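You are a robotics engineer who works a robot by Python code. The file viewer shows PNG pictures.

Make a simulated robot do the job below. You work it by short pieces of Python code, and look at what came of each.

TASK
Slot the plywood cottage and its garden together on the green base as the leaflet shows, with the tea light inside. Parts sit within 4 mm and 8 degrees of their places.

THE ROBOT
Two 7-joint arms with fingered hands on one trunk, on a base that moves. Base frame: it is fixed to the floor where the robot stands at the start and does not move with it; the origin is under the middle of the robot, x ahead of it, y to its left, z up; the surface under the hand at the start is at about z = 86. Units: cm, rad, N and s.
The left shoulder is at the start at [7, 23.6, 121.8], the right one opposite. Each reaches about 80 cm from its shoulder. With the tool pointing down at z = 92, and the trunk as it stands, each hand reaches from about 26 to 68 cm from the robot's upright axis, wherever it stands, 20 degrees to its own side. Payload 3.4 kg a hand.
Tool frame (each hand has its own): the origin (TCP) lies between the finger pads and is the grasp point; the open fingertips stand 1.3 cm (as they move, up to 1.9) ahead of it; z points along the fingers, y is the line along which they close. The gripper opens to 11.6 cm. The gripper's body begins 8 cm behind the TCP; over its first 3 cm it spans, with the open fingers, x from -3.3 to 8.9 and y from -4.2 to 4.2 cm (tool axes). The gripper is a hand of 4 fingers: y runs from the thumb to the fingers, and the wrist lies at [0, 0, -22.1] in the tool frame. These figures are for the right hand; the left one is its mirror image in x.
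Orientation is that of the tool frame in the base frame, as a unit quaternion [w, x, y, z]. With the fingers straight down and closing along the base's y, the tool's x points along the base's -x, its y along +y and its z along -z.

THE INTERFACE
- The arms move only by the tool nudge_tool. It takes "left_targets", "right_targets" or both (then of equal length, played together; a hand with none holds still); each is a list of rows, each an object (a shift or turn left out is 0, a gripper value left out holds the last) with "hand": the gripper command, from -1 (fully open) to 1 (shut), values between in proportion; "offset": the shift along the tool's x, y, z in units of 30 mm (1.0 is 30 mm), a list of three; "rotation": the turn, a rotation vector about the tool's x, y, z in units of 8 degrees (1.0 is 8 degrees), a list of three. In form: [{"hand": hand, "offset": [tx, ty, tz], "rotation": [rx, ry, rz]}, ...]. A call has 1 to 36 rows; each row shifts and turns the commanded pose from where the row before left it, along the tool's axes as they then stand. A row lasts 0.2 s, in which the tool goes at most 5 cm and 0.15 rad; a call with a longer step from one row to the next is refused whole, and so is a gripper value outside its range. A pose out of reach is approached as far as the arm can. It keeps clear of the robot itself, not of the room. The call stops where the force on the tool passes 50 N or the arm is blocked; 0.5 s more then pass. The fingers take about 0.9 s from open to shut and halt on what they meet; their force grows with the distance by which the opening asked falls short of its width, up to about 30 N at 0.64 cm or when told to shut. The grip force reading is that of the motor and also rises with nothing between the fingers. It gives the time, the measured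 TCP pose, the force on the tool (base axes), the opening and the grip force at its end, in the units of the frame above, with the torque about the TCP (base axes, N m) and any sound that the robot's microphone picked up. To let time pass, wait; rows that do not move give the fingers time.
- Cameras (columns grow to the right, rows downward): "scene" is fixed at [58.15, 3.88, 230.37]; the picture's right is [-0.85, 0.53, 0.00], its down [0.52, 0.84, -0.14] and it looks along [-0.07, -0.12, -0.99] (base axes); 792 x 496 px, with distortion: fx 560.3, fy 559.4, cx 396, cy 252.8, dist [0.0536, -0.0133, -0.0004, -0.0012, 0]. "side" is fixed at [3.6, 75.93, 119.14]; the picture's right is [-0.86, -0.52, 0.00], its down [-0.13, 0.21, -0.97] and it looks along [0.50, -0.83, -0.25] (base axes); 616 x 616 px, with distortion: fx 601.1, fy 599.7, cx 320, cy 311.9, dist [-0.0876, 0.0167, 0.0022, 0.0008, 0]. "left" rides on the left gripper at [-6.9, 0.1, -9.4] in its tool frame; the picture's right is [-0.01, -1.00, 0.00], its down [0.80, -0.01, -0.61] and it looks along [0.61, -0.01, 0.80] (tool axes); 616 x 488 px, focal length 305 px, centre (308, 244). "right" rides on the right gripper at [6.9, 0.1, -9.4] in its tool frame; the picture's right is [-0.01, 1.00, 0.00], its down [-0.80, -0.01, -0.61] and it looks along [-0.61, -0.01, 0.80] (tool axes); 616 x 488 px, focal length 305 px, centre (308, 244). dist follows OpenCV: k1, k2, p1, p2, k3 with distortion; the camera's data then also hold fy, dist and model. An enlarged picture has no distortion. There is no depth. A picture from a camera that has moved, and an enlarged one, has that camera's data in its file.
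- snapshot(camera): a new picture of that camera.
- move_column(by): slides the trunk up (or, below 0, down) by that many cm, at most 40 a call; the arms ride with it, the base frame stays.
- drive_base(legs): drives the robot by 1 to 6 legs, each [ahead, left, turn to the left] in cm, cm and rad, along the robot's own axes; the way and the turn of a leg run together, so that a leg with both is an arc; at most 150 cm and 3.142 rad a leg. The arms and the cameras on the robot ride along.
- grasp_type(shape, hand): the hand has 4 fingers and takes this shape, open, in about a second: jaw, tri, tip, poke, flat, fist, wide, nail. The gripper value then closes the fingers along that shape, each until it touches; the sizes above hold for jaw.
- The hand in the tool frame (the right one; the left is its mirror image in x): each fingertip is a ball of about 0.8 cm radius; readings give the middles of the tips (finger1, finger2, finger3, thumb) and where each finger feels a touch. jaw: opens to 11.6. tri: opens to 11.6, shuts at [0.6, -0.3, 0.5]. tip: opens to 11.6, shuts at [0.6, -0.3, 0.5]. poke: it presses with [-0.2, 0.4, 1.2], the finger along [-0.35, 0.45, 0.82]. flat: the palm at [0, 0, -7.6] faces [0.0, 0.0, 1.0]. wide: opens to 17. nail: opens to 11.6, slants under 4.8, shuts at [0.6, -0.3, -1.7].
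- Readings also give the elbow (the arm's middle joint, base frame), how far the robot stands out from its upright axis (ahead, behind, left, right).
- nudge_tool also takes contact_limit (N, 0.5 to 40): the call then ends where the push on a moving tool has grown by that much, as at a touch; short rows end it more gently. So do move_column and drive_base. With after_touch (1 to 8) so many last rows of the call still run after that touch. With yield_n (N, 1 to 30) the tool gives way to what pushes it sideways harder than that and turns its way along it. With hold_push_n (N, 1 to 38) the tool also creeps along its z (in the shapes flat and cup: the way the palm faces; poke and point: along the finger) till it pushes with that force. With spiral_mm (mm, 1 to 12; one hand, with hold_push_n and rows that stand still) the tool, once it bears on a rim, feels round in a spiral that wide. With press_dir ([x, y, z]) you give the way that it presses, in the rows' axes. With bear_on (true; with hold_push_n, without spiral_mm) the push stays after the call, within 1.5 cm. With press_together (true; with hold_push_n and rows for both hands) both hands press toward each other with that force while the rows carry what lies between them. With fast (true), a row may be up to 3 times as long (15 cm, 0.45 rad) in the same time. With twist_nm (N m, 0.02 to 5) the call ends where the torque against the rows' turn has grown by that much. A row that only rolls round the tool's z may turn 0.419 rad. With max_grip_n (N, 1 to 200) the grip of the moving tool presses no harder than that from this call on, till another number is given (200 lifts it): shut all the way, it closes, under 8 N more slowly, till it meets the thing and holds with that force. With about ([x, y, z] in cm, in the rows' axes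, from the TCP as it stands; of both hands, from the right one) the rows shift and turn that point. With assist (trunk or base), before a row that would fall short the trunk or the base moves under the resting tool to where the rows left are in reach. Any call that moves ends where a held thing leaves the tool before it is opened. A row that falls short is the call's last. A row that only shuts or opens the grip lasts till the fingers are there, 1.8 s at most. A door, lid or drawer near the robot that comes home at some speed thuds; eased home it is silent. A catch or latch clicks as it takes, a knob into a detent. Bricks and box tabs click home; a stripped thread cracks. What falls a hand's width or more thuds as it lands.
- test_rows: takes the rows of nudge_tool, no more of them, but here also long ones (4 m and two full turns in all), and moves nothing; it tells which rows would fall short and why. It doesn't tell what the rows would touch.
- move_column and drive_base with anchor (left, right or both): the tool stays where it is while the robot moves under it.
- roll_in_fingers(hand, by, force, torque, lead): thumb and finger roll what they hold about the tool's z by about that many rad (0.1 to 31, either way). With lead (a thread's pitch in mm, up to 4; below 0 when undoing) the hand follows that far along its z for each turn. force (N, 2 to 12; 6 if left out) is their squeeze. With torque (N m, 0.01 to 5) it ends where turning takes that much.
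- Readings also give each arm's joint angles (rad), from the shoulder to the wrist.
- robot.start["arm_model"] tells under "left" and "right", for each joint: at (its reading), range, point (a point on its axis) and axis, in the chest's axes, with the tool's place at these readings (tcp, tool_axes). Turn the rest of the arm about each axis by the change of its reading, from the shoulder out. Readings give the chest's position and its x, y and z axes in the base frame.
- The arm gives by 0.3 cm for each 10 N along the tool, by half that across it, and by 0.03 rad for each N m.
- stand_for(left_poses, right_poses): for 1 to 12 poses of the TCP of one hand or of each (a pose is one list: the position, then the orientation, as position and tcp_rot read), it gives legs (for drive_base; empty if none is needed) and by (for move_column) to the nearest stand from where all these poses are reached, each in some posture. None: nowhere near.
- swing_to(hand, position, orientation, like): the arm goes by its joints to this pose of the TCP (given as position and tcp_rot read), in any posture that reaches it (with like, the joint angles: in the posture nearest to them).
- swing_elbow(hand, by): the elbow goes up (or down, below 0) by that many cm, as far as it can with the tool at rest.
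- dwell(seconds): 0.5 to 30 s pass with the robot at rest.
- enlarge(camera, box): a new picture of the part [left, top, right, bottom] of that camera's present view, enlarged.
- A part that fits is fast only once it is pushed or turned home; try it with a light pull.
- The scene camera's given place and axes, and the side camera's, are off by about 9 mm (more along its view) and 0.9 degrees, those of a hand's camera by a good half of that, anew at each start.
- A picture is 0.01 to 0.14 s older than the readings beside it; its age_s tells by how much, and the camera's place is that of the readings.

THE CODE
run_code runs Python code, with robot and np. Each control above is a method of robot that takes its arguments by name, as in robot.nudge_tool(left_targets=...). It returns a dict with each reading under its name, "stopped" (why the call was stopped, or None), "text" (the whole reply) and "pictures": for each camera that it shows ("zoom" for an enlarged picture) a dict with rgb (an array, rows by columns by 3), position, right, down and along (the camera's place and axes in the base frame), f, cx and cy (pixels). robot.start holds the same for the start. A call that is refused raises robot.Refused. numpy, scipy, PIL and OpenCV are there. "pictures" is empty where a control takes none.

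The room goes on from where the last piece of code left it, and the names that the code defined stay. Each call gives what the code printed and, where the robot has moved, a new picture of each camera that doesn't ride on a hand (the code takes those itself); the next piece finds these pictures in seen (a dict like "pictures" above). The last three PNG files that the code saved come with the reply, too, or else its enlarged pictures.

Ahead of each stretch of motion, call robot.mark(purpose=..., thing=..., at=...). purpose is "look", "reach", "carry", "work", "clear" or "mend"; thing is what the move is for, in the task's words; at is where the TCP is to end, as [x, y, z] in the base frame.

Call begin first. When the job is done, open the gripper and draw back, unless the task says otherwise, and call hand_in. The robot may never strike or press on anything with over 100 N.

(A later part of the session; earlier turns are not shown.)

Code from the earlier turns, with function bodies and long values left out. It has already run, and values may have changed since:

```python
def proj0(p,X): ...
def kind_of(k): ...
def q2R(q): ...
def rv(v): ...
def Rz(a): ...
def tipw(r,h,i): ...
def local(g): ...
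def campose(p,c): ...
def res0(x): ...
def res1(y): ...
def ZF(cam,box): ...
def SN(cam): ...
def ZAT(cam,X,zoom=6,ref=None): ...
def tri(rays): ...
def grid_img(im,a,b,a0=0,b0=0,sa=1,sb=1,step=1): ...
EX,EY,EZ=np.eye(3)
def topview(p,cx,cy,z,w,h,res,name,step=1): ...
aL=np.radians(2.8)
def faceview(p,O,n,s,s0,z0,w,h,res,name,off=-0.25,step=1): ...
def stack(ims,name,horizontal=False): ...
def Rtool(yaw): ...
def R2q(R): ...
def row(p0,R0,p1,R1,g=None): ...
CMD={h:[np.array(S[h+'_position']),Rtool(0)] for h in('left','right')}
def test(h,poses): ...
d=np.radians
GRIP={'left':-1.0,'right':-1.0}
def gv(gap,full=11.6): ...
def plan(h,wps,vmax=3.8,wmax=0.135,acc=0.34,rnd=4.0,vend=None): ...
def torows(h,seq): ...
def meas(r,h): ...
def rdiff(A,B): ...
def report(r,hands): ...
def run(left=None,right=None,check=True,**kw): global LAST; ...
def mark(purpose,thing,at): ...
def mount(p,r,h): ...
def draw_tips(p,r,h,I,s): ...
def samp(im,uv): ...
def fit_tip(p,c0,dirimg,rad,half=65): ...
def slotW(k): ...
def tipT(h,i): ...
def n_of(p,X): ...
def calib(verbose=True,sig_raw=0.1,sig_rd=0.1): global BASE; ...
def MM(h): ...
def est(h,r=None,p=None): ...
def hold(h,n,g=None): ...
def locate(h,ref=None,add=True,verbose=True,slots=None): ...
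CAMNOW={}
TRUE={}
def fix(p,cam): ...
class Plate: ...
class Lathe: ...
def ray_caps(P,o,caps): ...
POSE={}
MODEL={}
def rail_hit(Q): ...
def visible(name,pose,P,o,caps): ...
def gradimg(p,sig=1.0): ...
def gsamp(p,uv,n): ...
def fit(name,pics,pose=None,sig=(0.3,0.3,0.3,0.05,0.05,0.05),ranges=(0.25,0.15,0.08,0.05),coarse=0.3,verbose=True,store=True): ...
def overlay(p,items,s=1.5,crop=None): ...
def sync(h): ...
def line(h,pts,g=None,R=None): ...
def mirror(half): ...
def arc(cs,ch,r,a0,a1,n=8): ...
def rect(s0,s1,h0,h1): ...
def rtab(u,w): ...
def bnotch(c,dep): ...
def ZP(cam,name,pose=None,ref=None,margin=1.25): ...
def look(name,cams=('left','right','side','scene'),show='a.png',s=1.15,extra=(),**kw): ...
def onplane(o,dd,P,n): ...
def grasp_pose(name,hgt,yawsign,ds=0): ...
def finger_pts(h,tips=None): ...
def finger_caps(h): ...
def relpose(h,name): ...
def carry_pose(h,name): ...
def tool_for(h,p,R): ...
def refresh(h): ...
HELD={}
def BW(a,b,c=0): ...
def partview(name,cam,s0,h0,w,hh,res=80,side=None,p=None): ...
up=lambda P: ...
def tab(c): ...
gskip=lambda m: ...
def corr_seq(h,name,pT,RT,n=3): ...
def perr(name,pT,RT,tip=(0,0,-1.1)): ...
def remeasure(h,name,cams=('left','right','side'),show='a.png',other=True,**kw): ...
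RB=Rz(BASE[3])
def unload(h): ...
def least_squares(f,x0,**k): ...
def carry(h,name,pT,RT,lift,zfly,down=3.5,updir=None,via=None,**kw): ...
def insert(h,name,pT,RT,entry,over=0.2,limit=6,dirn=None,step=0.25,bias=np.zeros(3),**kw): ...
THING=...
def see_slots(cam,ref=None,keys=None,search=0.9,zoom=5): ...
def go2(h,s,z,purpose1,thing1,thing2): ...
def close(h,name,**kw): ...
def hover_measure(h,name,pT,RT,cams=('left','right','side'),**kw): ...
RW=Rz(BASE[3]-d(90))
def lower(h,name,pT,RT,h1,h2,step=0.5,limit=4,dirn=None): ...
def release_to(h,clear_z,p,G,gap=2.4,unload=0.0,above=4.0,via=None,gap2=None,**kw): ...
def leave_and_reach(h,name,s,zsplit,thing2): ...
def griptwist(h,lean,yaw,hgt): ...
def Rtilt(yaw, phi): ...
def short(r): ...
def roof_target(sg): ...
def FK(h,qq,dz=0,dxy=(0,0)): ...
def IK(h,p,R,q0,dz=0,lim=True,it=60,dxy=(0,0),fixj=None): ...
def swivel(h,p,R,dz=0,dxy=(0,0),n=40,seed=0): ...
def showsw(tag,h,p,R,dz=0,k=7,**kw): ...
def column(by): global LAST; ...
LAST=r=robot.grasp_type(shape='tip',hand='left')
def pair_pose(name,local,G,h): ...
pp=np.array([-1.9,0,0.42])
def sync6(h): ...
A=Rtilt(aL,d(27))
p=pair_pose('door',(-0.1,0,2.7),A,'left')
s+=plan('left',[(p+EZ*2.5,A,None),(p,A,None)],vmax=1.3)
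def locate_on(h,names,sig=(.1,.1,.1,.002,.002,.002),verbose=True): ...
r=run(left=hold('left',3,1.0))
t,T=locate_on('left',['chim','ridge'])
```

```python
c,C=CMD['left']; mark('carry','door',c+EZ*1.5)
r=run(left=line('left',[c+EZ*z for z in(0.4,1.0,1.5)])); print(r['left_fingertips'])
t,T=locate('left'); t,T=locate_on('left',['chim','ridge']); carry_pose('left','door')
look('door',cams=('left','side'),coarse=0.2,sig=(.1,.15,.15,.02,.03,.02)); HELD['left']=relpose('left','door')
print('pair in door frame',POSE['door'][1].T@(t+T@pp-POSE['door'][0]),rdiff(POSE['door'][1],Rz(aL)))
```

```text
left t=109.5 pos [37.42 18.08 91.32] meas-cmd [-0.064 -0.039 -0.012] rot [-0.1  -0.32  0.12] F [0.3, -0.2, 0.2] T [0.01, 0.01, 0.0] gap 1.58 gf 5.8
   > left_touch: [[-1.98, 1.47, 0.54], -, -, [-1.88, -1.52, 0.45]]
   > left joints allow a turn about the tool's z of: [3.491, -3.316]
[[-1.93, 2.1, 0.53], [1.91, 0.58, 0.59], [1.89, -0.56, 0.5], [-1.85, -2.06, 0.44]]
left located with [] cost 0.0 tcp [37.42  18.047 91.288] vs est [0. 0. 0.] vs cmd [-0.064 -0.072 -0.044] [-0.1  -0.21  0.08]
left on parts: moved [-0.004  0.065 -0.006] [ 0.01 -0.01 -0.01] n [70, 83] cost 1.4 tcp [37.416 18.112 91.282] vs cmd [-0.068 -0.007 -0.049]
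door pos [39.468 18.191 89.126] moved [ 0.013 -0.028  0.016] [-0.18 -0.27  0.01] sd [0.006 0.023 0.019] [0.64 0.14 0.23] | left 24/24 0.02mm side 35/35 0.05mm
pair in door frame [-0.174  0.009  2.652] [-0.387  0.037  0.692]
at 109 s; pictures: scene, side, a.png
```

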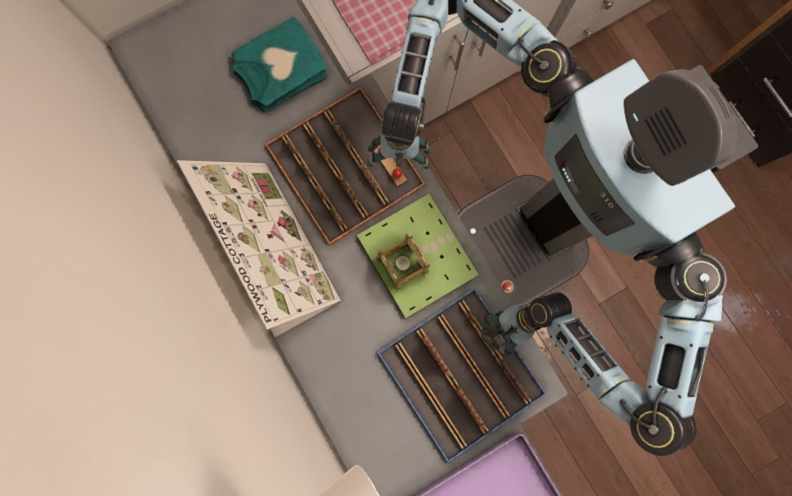

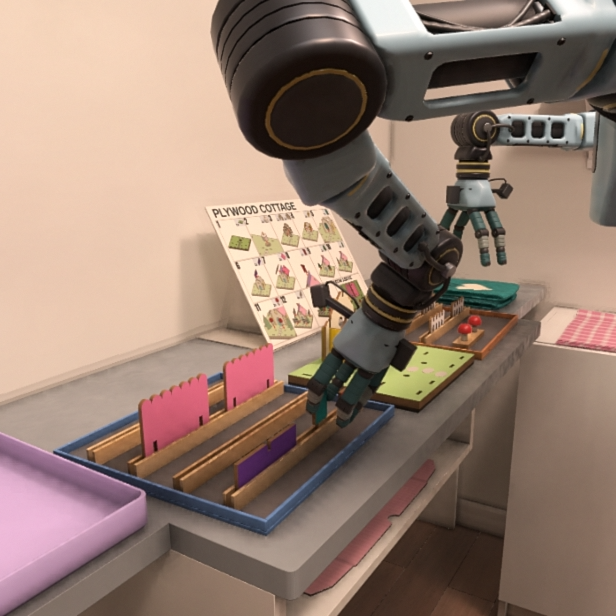

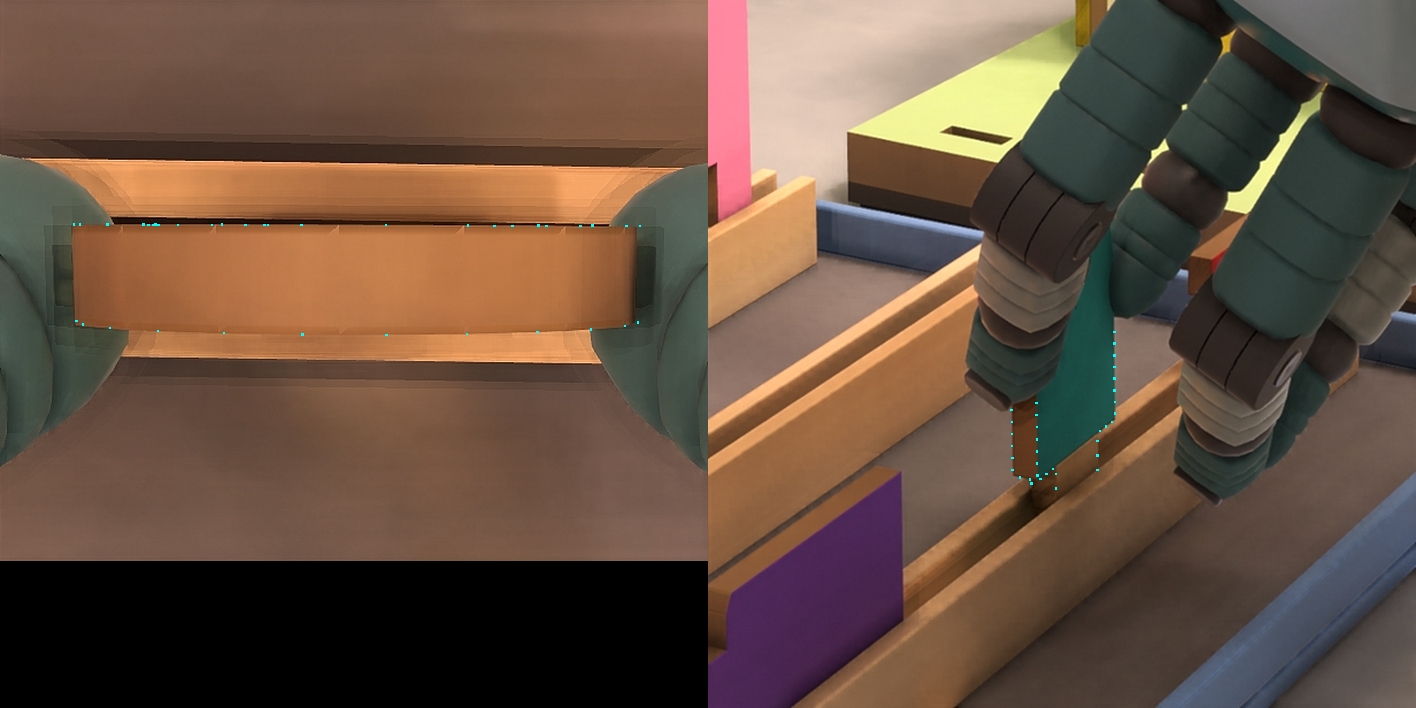

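```python
c,C=CMD['left']; tp,TT=tool_for('left',BW(-5.3,0,1.75),RB)
mark('carry','door',tp)
s=plan('left',[(c+EZ*1.2,C,None),(c+EZ*6,None,None),(tp+np.array([-2.2,2.5,3]),TT,None),(tp+np.array([-0.2,0,0.3]),TT,None)],rnd=3,vmax=3.2)
s+=[(tp+np.array([-0.07,0,0.1]),TT,1.0),(tp,TT,1.0)]
r=run(left=s); print(r['left_fingertips'],r['left_joint angles'])
locate('left'); locate_on('left',['gF','wL','wR'],sig=(.05,.05,.05,.001,.001,.001)); locate('right',add=False); carry_pose('left','door')
look('door',cams=('left','right','side'),coarse=0.2,sig=(.15,.15,.15,.03,.06,.03),ranges=(.15,.1,.08,.05)); HELD['left']=relpose('left','door'); perr('door',BW(-5,0),RB)
```

```text
left t=113.1 pos [40.6  -9.19 91.7 ] meas-cmd [ 0.085 -0.014 -0.135] rot [ 0.19 -0.27  0.23] F [0.5, -0.1, 0.3] T [0.0, 0.03, -0.04] gap 1.58 gf 7.0
   > left_touch: [[-1.88, 1.5, 0.51], -, -, [-1.86, -1.52, 0.37]]
   > left joints allow a turn about the tool's z of: [3.491, -3.142]
[[-1.93, 2.1, 0.53], [1.91, 0.58, 0.59], [1.89, -0.56, 0.5], [-1.85, -2.06, 0.44]] [1.328, -0.051, -1.923, 1.635, -2.327, 1.389, 0.314]
left located with ['mR', 'sRf', 'sLf'] cost 1.0 tcp [40.464 -9.146 91.711] vs est [-0.077  0.023 -0.036] vs cmd [-0.051  0.03  -0.123] [ 0.22 -0.19  0.23]
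left on parts: moved [ 0.012  0.008 -0.04 ] [-0.    0.02  0.01] n [206, 172, 194] cost 4.5 tcp [40.475 -9.138 91.672] vs cmd [-0.039  0.038 -0.163]
right located with ['fRo', 'fRi', 'fLi', 'tR', 'mR', 'sRf', 'sRb'] cost 0.6 tcp [ 36.952 -30.149 104.156] vs est [-0.056  0.002  0.007] vs cmd [-0.048 -0.149  0.156] [-0.1  -0.14 -0.24]
door pos [42.526 -9.125 89.574] moved [0.003 0.017 0.051] [ 0.46  0.44 -0.14] sd [0.004 0.016 0.014] [0.52 0.1  0.25] | left 18/18 0.02mm right 24/24 0.05mm side 37/37 0.08mm
door error (normal, along, up) [-0.349  0.099  1.645] deg (roll, lean, yaw) [0.68 0.27 0.11]
at 113 s; pictures: scene, side, a.png
```

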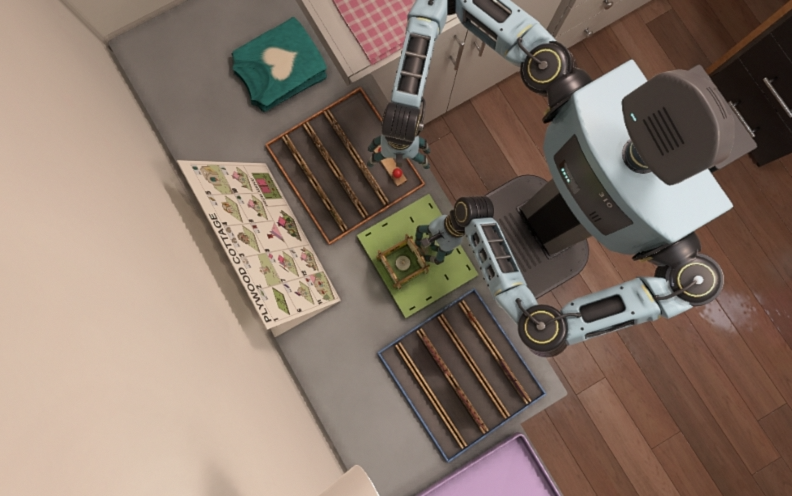

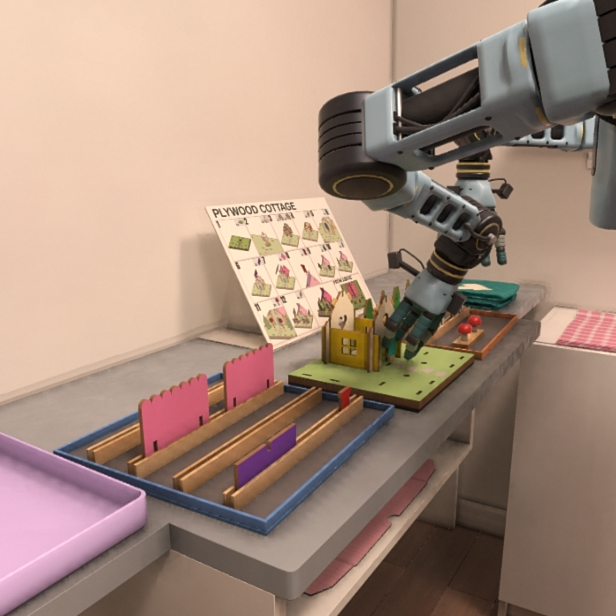

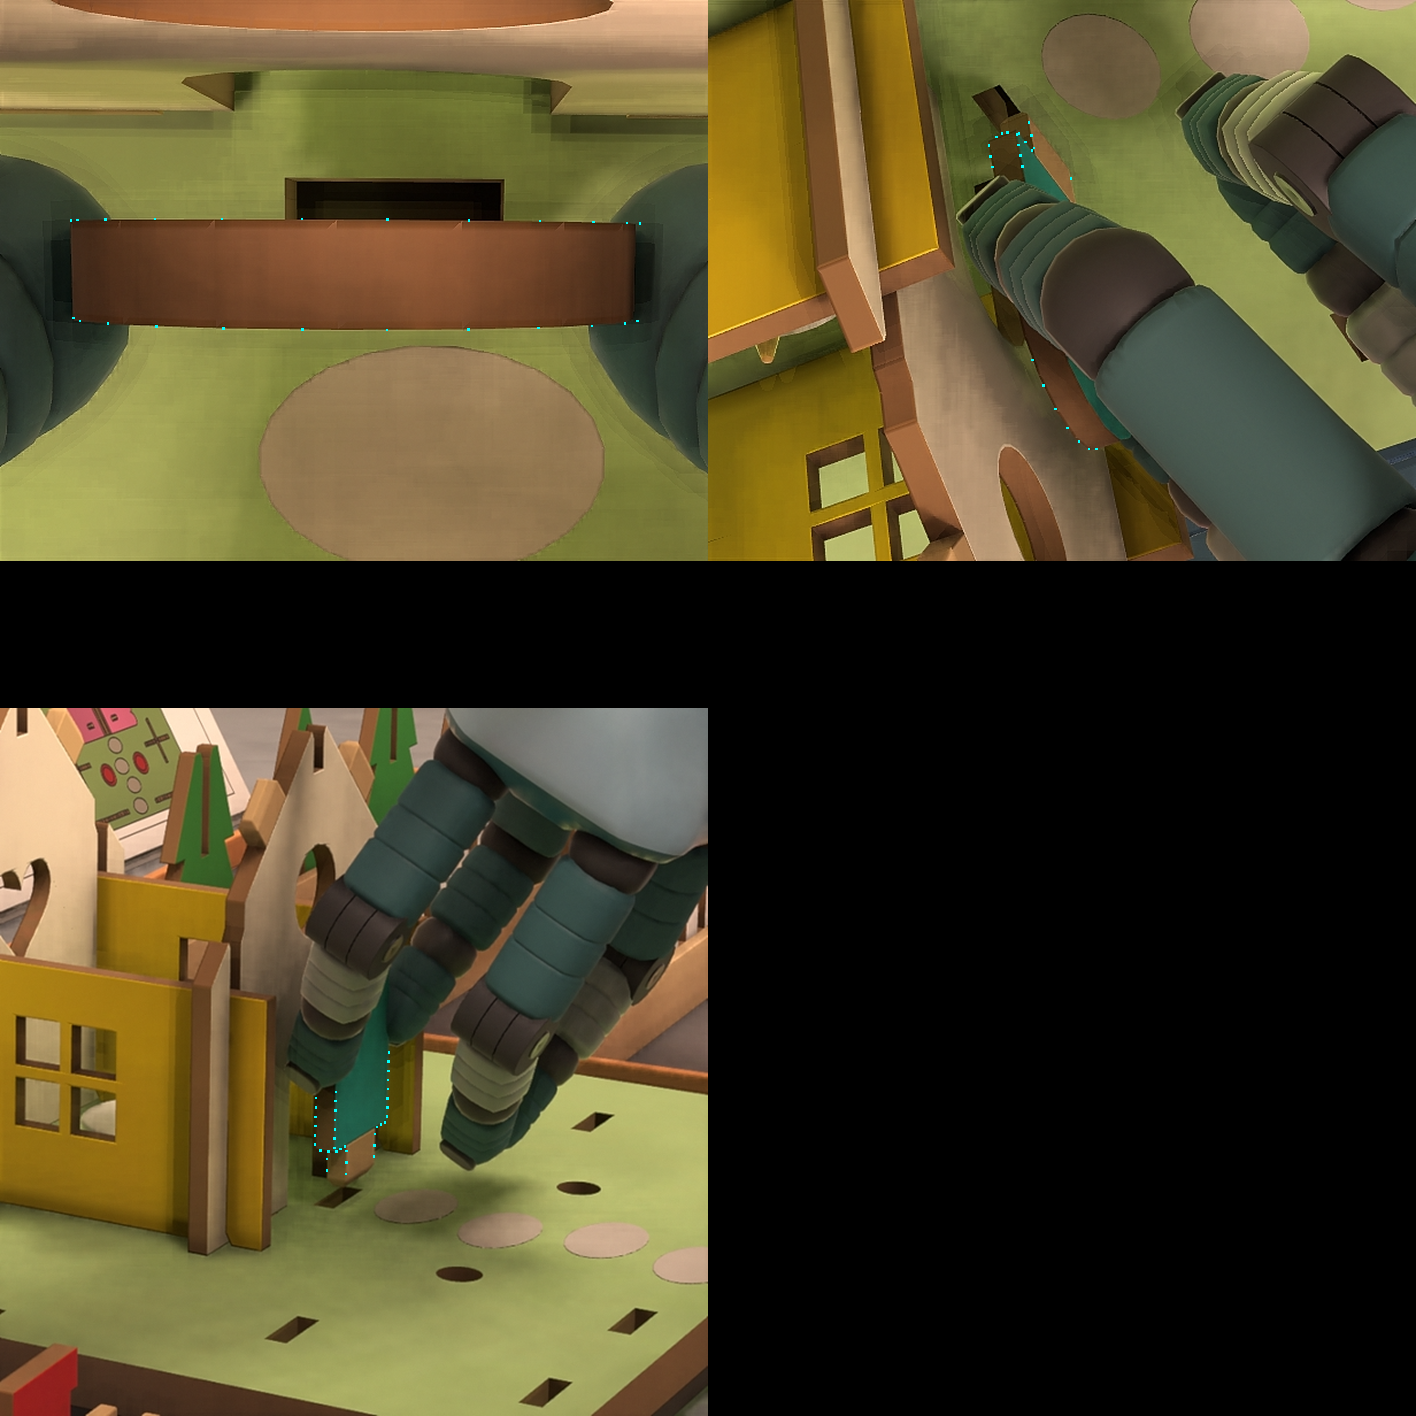

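```python
def shift_to(h,name,pT,RT,tip=(0,0,-1.1),n=2,limit=3,gain=1.0):
    p,R=POSE[name]; e=(pT+RT@np.array(tip)-p-R@np.array(tip))*gain; c,C=CMD[h]
    s=[(c+e*u,C,GRIP[h]) for u in np.sin(np.arange(1,n+1)/n*np.pi/2)]; mark('carry',THING[name],s[-1][0])
    return run(**{h:s},contact_limit=limit)
r=shift_to('left','door',BW(-5.0,0,1.3),RB)
locate('left'); locate_on('left',['gF','wL','wR'],sig=(.05,.05,.05,.001,.001,.001)); locate('right',add=False); carry_pose('left','door')
look('door',cams=('left','right','side'),coarse=0,sig=(.1,.1,.1,.02,.03,.02),ranges=(.1,.08,.05),s=0.9); HELD['left']=relpose('left','door'); perr('door',BW(-5,0),RB)
```

```text
left t=114.0 pos [41.02 -9.26 91.33] meas-cmd [ 0.156  0.015 -0.16 ] rot [ 0.19 -0.27  0.23] F [-0.6, -0.6, 0.0] T [0.0, 0.01, 0.03] gap 1.58 gf 6.2
   > left_touch: [[-1.89, 1.49, 0.53], -, -, [-1.93, -1.51, 0.38]]
   > left joints allow a turn about the tool's z of: [3.491, -3.142]
left located with ['sRf', 'sLf'] cost 1.7 tcp [40.857 -9.245 91.386] vs est [-0.111  0.096 -0.037] vs cmd [-0.007  0.03  -0.104] [ 0.21 -0.19  0.26]
left on parts: moved [ 0.013 -0.    -0.041] [0.   0.01 0.01] n [184, 152, 156] cost 4.0 tcp [40.87  -9.245 91.345] vs cmd [ 0.006  0.03  -0.145]
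right located with ['fRo', 'fRi', 'fLi', 'tR', 'mR', 'sRf', 'sRb'] cost 0.6 tcp [ 36.95  -30.161 104.156] vs est [-0.058 -0.005  0.007] vs cmd [-0.05  -0.161  0.156] [-0.1  -0.15 -0.24]
door pos [42.91  -9.238 89.248] moved [-0.007  0.007  0.001] [-0.43  0.12 -0.12] sd [0.004 0.016 0.015] [0.5  0.11 0.26] | left 18/18 0.03mm right 23/23 0.05mm side 37/37 0.08mm
door error (normal, along, up) [ 0.032 -0.022  1.318] deg (roll, lean, yaw) [0.24 0.38 0.02]
at 114 s; pictures: scene, side, a.png
```

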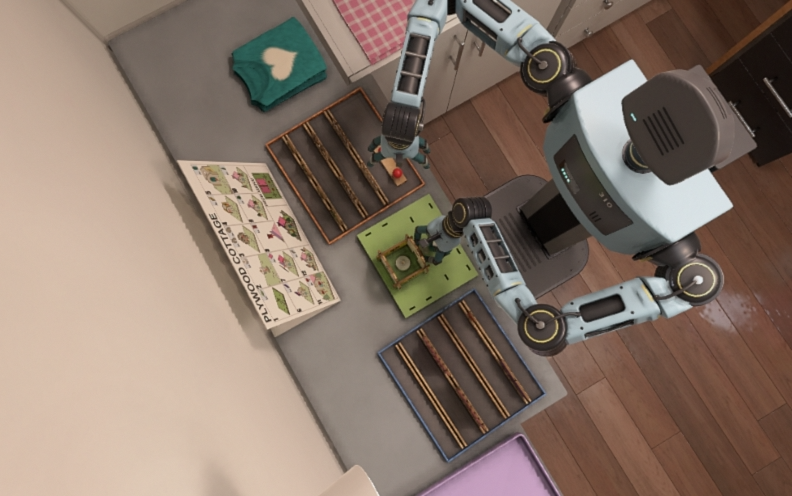

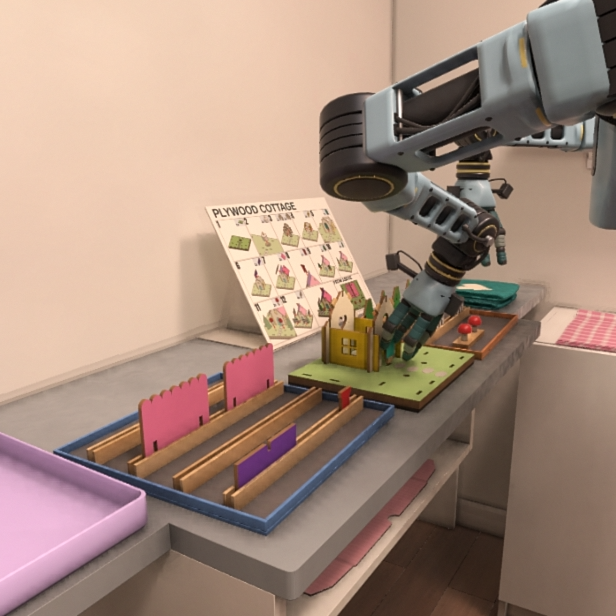

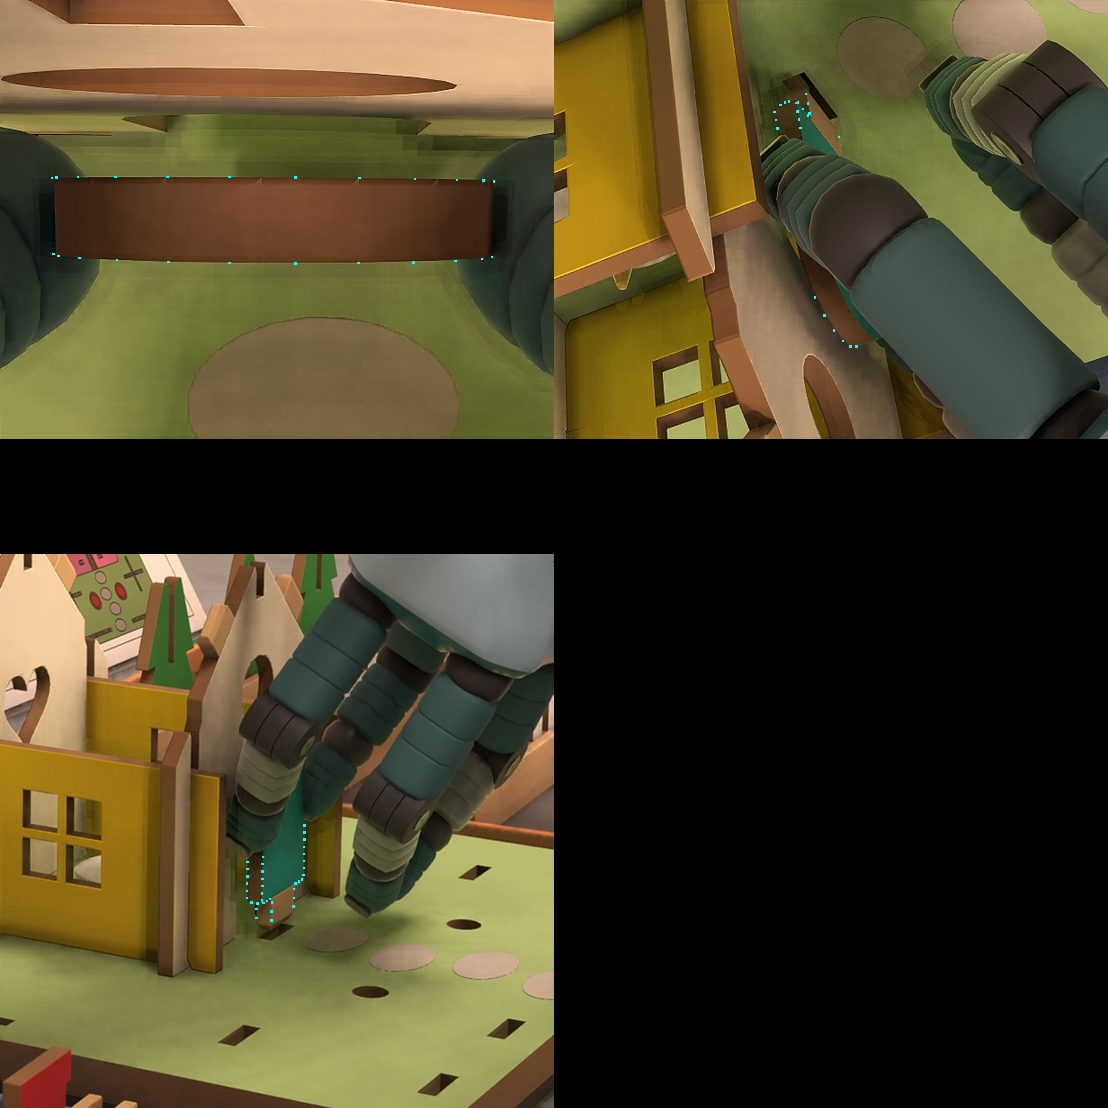

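```python
c=CMD['left'][0].copy(); mark('work','door',c-EZ*1.3)
r=run(left=line('left',[c-EZ*z+np.array([-0.04,0.02,0]) for z in(0.15,.35,.55,.75,.95,1.15,1.3)]),contact_limit=3)
locate('left'); locate_on('left',['gF','wL','wR'],sig=(.05,.05,.05,.001,.001,.001)); locate('right',add=False); carry_pose('left','door')
look('door',cams=('left','right','side'),coarse=0,sig=(.1,.1,.1,.02,.03,.02),ranges=(.1,.08,.05),s=0.9); perr('door',BW(-5,0),RB)
```

```text
left t=116.1 pos [40.97 -9.4  90.19] meas-cmd [ 0.146 -0.145 -0.   ] rot [ 0.19 -0.27  0.23] F [0.1, 0.3, -0.3] T [-0.01, 0.04, 0.02] gap 1.58 gf 6.0
STOPPED: stopped in row 7 (left hand): the force on the tool changed by as much as was asked; the commanded pose now lies on the row's line, as far along as the tool got
   > left_touch: [[-1.9, 1.52, 0.51], -, -, [-1.88, -1.52, 0.34]]
   > left joints allow a turn about the tool's z of: [3.491, -3.142]
   > stopped in row 7 (left hand): the force on the tool changed by as much as was asked; the commanded pose now lies on the row's line, as far along as the tool got
left located with ['sRf'] cost 0.4 tcp [40.827 -9.301 90.289] vs est [-0.047  0.038 -0.04 ] vs cmd [ 0.003 -0.046  0.099] [ 0.21 -0.16  0.24]
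left on parts: moved [ 0.009  0.    -0.044] [0.   0.01 0.01] n [190, 127, 139] cost 4.5 tcp [40.836 -9.301 90.245] vs cmd [ 0.012 -0.046  0.055]
right located with ['fRo', 'fRi', 'fLi', 'tR', 'mR', 'sRf', 'sRb'] cost 0.5 tcp [ 36.968 -30.157 104.142] vs est [-0.054 -0.007  0.003] vs cmd [-0.032 -0.157  0.142] [-0.1  -0.13 -0.23]
door pos [42.893 -9.256 88.132] moved [ 0.01   0.022 -0.015] [ 0.49 -0.27 -0.13] sd [0.005 0.016 0.014] [0.6  0.12 0.26] | left 18/18 0.05mm right 20/20 0.05mm side 31/31 0.07mm
door error (normal, along, up) [ 0.02  -0.031  0.202] deg (roll, lean, yaw) [ 0.73  0.15 -0.13]
at 116 s; pictures: scene, side, a.png
```

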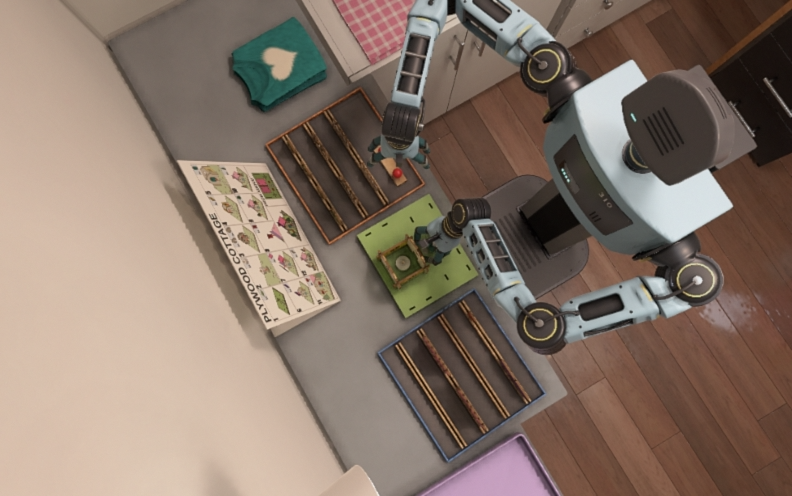

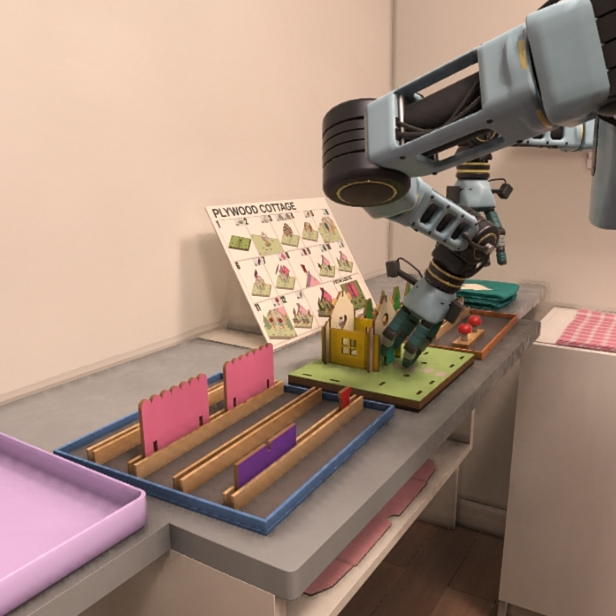

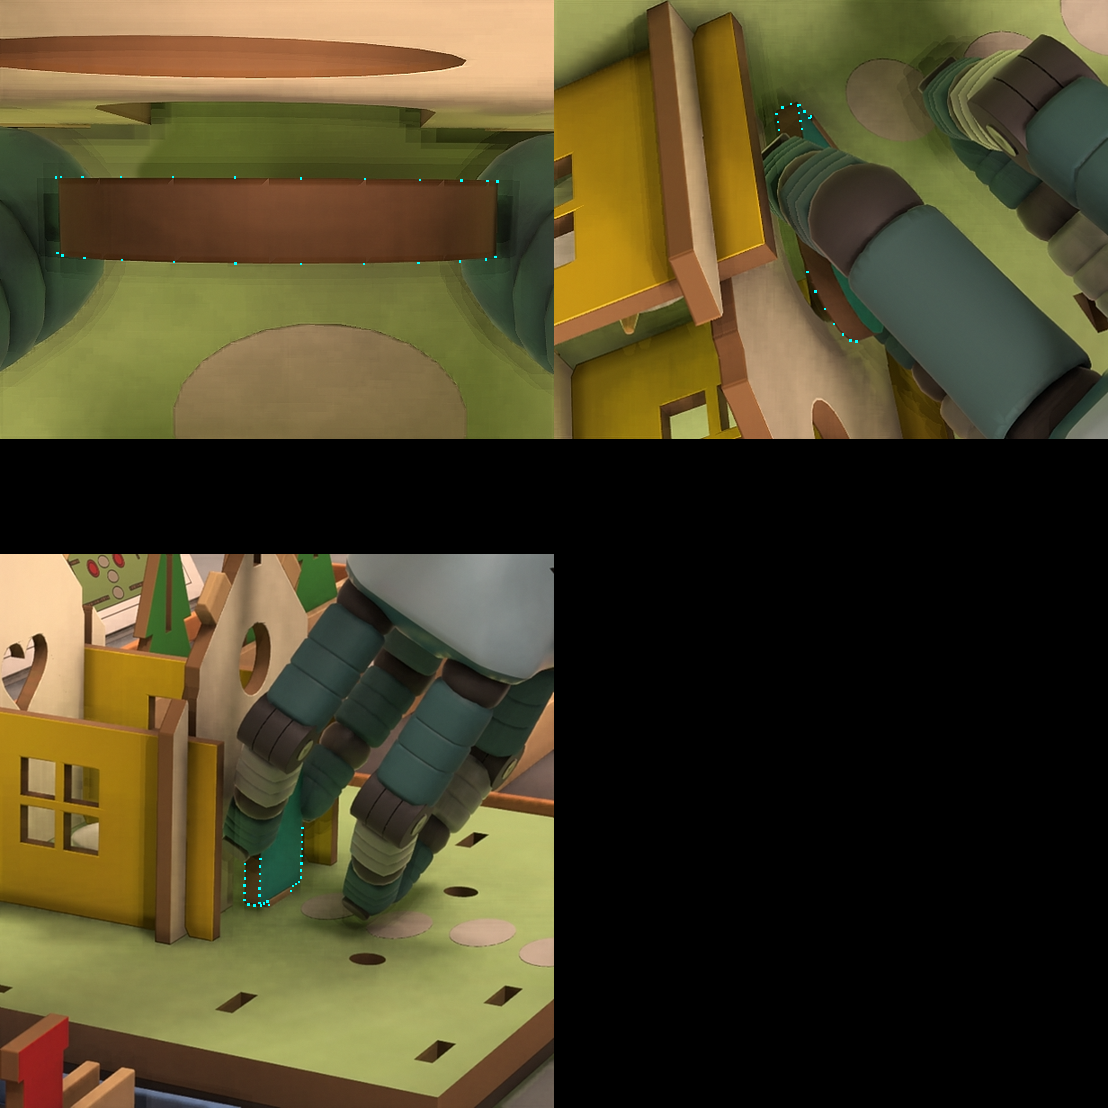

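```python
CMD['left'][0][2]=TRUE['left'][0][2]+0.1
c,C=CMD['left']; mark('clear','door',c+np.array([-3,0,2.5]))
r=run(left=[(c,C,gv(3.6))])
p,G=grasp_pose('ridge',3.5,1)
s=plan('left',[(c+np.array([-1.3,0,0.6]),C,gv(3.6)),(c+np.array([-3.5,0,3.5]),C,None),(c+np.array([-4,6,7]),None,None),(p+EZ*7,G,gv(2.2)),(p-[0.1,0.08,-0.1],G,None)],rnd=2.5)
mark('reach','ridge',p)
r=run(left=s,max_grip_n=22)
t,T=locate('left'); t,T=locate_on('left',['ridge','rL','chim']); print('off',T.T@(p-t),rdiff(G,T)); locate('right',add=False)
POSE['door']=(BW(-5,0,0.05),RB); look('door',cams=('right','side','scene'),coarse=0.2,show='a.png',s=0.9); perr('door',BW(-5,0),RB)
for k,pT,RT in(('gF',BW(-4,0),RB),('gB',BW(4,0),RB),('wR',BW(0,-4.2),RW),('wL',BW(0,4.2),RW)):
    look(k,cams=('right','side','scene'),show=None,coarse=0,verbose=False); perr(k,pT,RT,(0,0,0))
overlay(SN('left'),['ridge'],1.5).save('b.png')
```

```text
left t=117.3 pos [40.94 -9.41 90.22] meas-cmd [ 0.116 -0.155 -0.125] rot [ 0.19 -0.27  0.23] F [-0.8, 0.5, 0.8] T [-0.06, 0.02, -0.01] gap 3.79 gf 0.1
   > left_mean force: [0.04, 0.37, 0.2]
   > left_touch: [-, -, -, [-2.64, -3.93, -0.78]]
   > right_mean force: [-0.03, -0.09, -0.09]
   > left joints allow a turn about the tool's z of: [3.491, -3.142]
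left t=121.8 pos [38.83 29.81 90.45] meas-cmd [ 0.049 -0.021 -0.088] rot [ 0.33 -0.15 -0.01] F [-0.4, 0.6, 0.7] T [0.01, -0.03, 0.02] gap 2.21 gf 0.1
   > left joints allow a turn about the tool's z of: [3.84, -2.094]
left located with ['fLo', 'tL', 'sLf'] cost 0.6 tcp [38.832 29.902 90.585] vs est [0.007 0.05  0.03 ] vs cmd [0.051 0.071 0.047] [ 0.22 -0.01  0.09]
left on parts: moved [ 0.019  0.012 -0.032] [-0.01 -0.   -0.01] n [120, 41, 75] cost 3.9 tcp [38.851 29.914 90.553] vs cmd [0.07  0.083 0.015]
off [ 0.005 -0.029  0.115] [-0.207  0.015 -0.077]
right located with ['fRo', 'fRi', 'tR', 'tL', 'mR', 'mL', 'sRf', 'sRb'] cost 2.2 tcp [ 36.938 -30.064 104.18 ] vs est [ 0.032 -0.027  0.109] vs cmd [-0.062 -0.064  0.18 ] [-0.14 -0.19 -0.25]
door pos [42.874 -9.249 87.926] moved [-0.001 -0.042 -0.054] [ 0.15 -0.12 -0.02] sd [0.005 0.014 0.015] [0.61 0.18 0.21] | right 70/70 0.05mm side 70/70 0.10mm scene 10/10 0.08mm
door error (normal, along, up) [ 0.006 -0.035 -0.004] deg (roll, lean, yaw) [ 0.15 -0.12 -0.02]
gF error (normal, along, up) [-0.001 -0.057  0.078] deg (roll, lean, yaw) [-0.1   0.1  -0.01]
gB error (normal, along, up) [ 0.01  -0.02   0.059] deg (roll, lean, yaw) [-0.03  0.06  0.03]
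wR error (normal, along, up) [ 0.031  0.043 -0.006] deg (roll, lean, yaw) [ 0.1  -0.04  0.34]
wL error (normal, along, up) [ 0.021  0.036 -0.009] deg (roll, lean, yaw) [-0.01 -0.15  0.15]
at 122 s; pictures: scene, side, a.png, b.png
```

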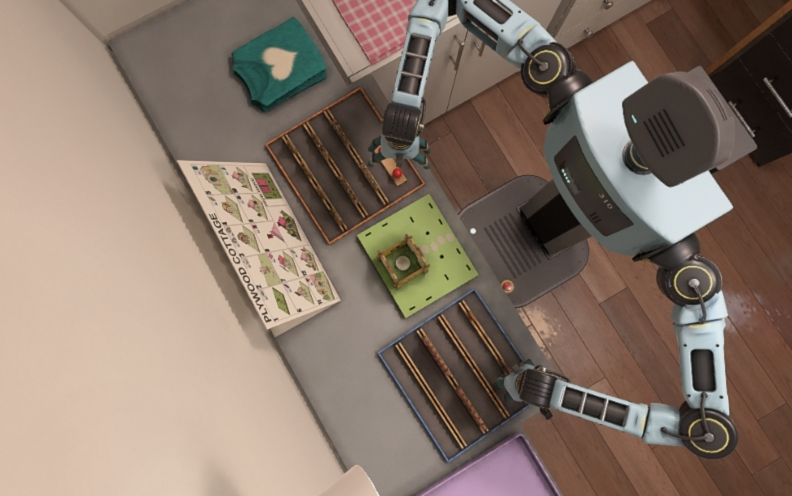

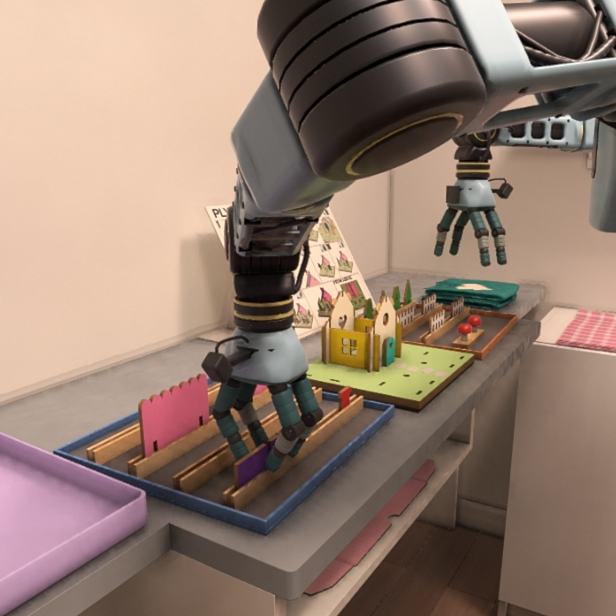

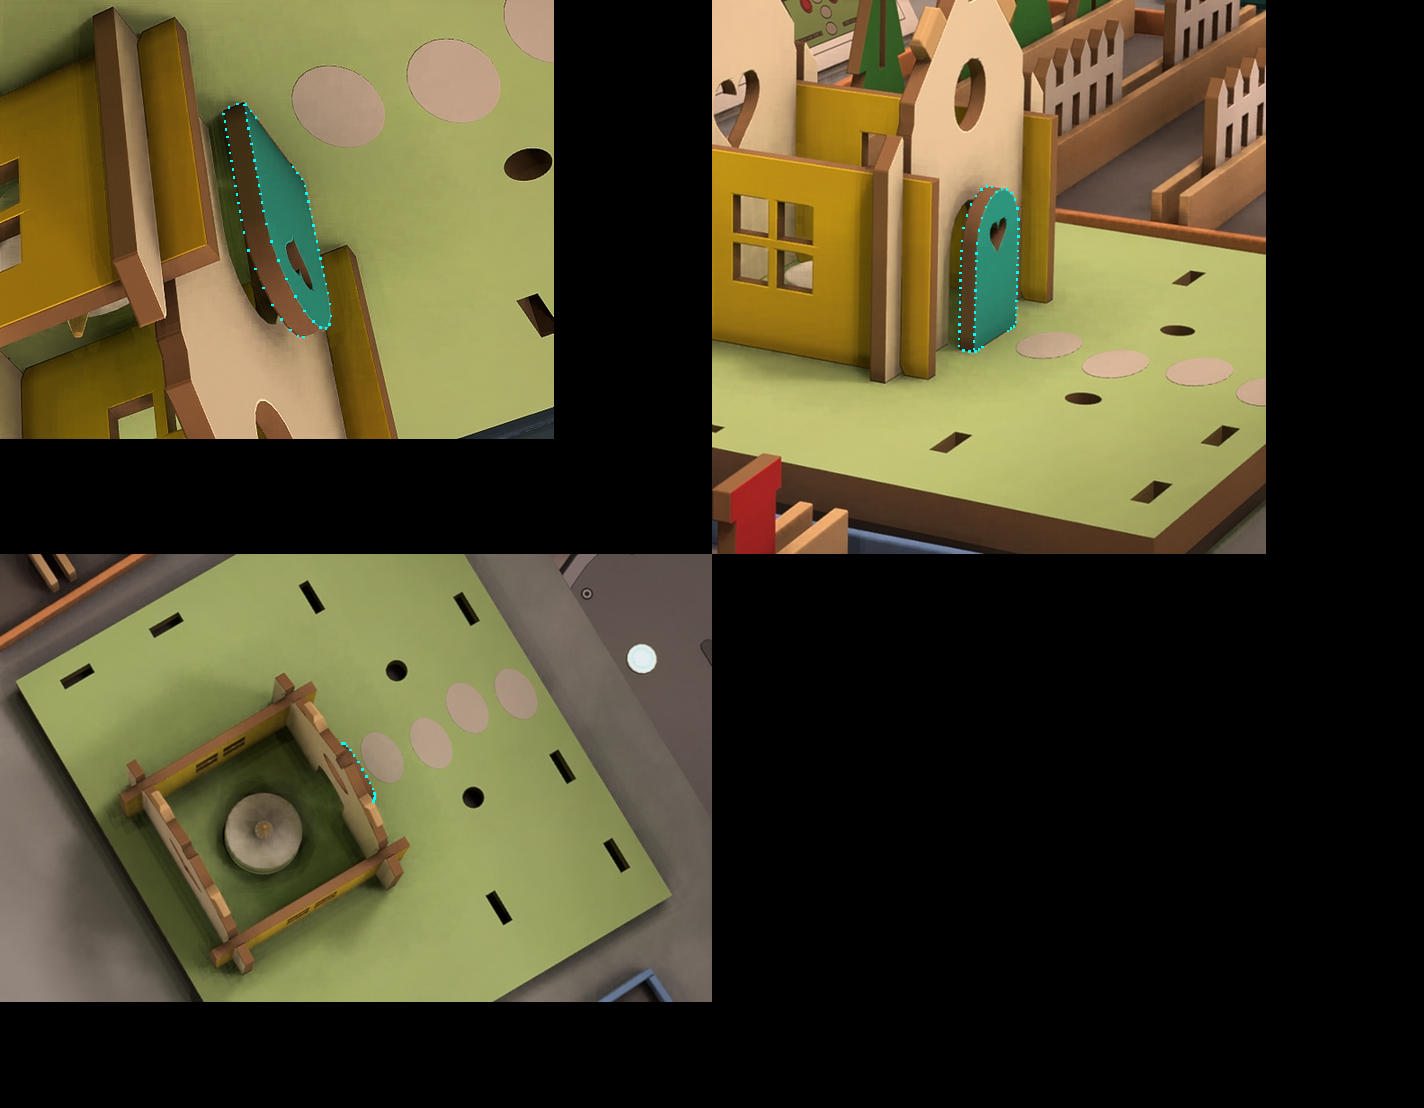

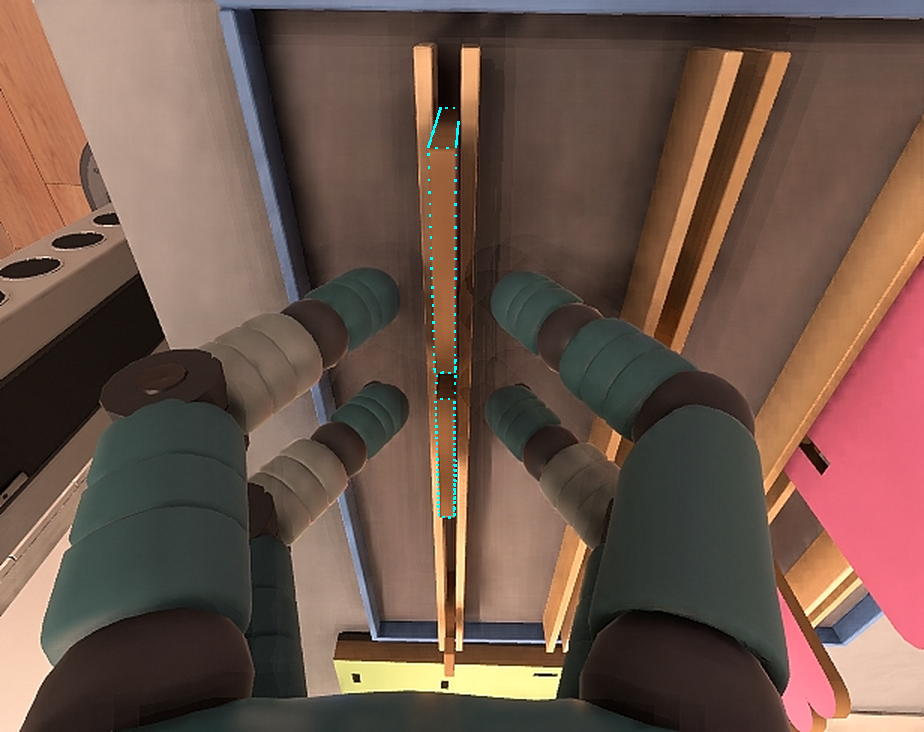

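```python
close('left','ridge'); griptwist('left',-1.5,0.4,3.6)
s=carry('left','ridge',BW(0,-0.03,12.0),RW,9,108.5); mark('carry','ridge',s[-1][0]); print(len(s))
r=run(left=s)
def hover_measure(h,name,pT,RT,cams=('left','right','side'),on=('gF','gB'),tip=(0,0,0),**kw):
    locate(h)
    if on: locate_on(h,list(on),sig=(.06,.06,.06,.0012,.0012,.0012))
    o='right' if h=='left' else 'left'
    if o in cams: locate(o,add=False,verbose=False)
    carry_pose(h,name)
    look(name,cams=[c for c in cams if c!=h],show=None,sig=(.3,.2,.2,.03,.06,.03),coarse=0.3,ranges=(.15,.15,.12,.08,.05))
    look(name,cams=cams,coarse=0,ranges=(.08,.05),**kw); HELD[h]=relpose(h,name); return perr(name,pT,RT,tip=tip)
hover_measure('left','ridge',BW(0,0),RW)
partview('ridge','side',0,2.2,12.5,6,90).save('b.png')
```

```text
left t=123.2 pos [38.84 29.82 90.43] meas-cmd [ 0.059 -0.011 -0.108] rot [ 0.33 -0.15 -0.01] F [0.5, 0.3, 0.1] T [-0.01, 0.04, -0.05] gap 0.01 gf 22.1
   > left_mean force: [0.3, -0.12, 0.23]
   > left_touch: [[-1.89, 0.3, 0.45], [1.85, 0.25, 0.39], [1.92, -0.27, 0.37], [-1.8, -0.18, 0.39]]
   > right_mean force: [-0.05, 0.1, -0.32]
   > left joints allow a turn about the tool's z of: [3.84, -2.094]
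[[-1.92, 0.78, 0.5], [1.85, 0.7, 0.4], [1.92, -0.87, 0.4], [-1.76, -0.66, 0.44]]
22
left t=128.9 pos [ 47.77  -9.12 103.66] meas-cmd [-0.105  0.11  -0.206] rot [-0.08 -0.34 -0.05] F [-0.2, -0.1, -0.1] T [0.0, 0.03, 0.02] gap 0.05 gf 21.7
   > left_touch: [[-1.87, 0.26, 0.38], [1.78, 0.23, 0.42], [1.84, -0.26, 0.36], [-1.79, -0.14, 0.41]]
   > left joints allow a turn about the tool's z of: [2.618, -3.316]
left located with ['sRf', 'sRb', 'sLb', 'sLf'] cost 0.6 tcp [ 47.76   -9.136 103.796] vs est [-0.026  0.044  0.   ] vs cmd [-0.115  0.095 -0.069] [ 0.01 -0.27 -0.04]
left on parts: moved [ 0.014 -0.015  0.039] [-0.01  0.02  0.01] n [88, 221] cost 3.4 tcp [ 47.774  -9.15  103.836] vs cmd [-0.101  0.08  -0.03 ]
ridge pos [47.801 -9.099 99.869] moved [-0.051  0.011 -0.031] [0.08 0.46 0.56] sd [0.013 0.008 0.006] [0.1  0.36 0.15] | right 151/153 0.06mm side 167/175 0.08mm
ridge pos [47.799 -9.105 99.871] moved [ 0.003 -0.002  0.002] [ 0.01 -0.09  0.02] sd [0.006 0.007 0.006] [0.09 0.17 0.09] | left 146/153 0.08mm right 153/153 0.05mm side 165/174 0.07mm
ridge error (normal, along, up) [-0.113 -0.071 11.941] deg (roll, lean, yaw) [0.34 0.37 0.54]
at 129 s; pictures: scene, side, a.png, b.png
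```

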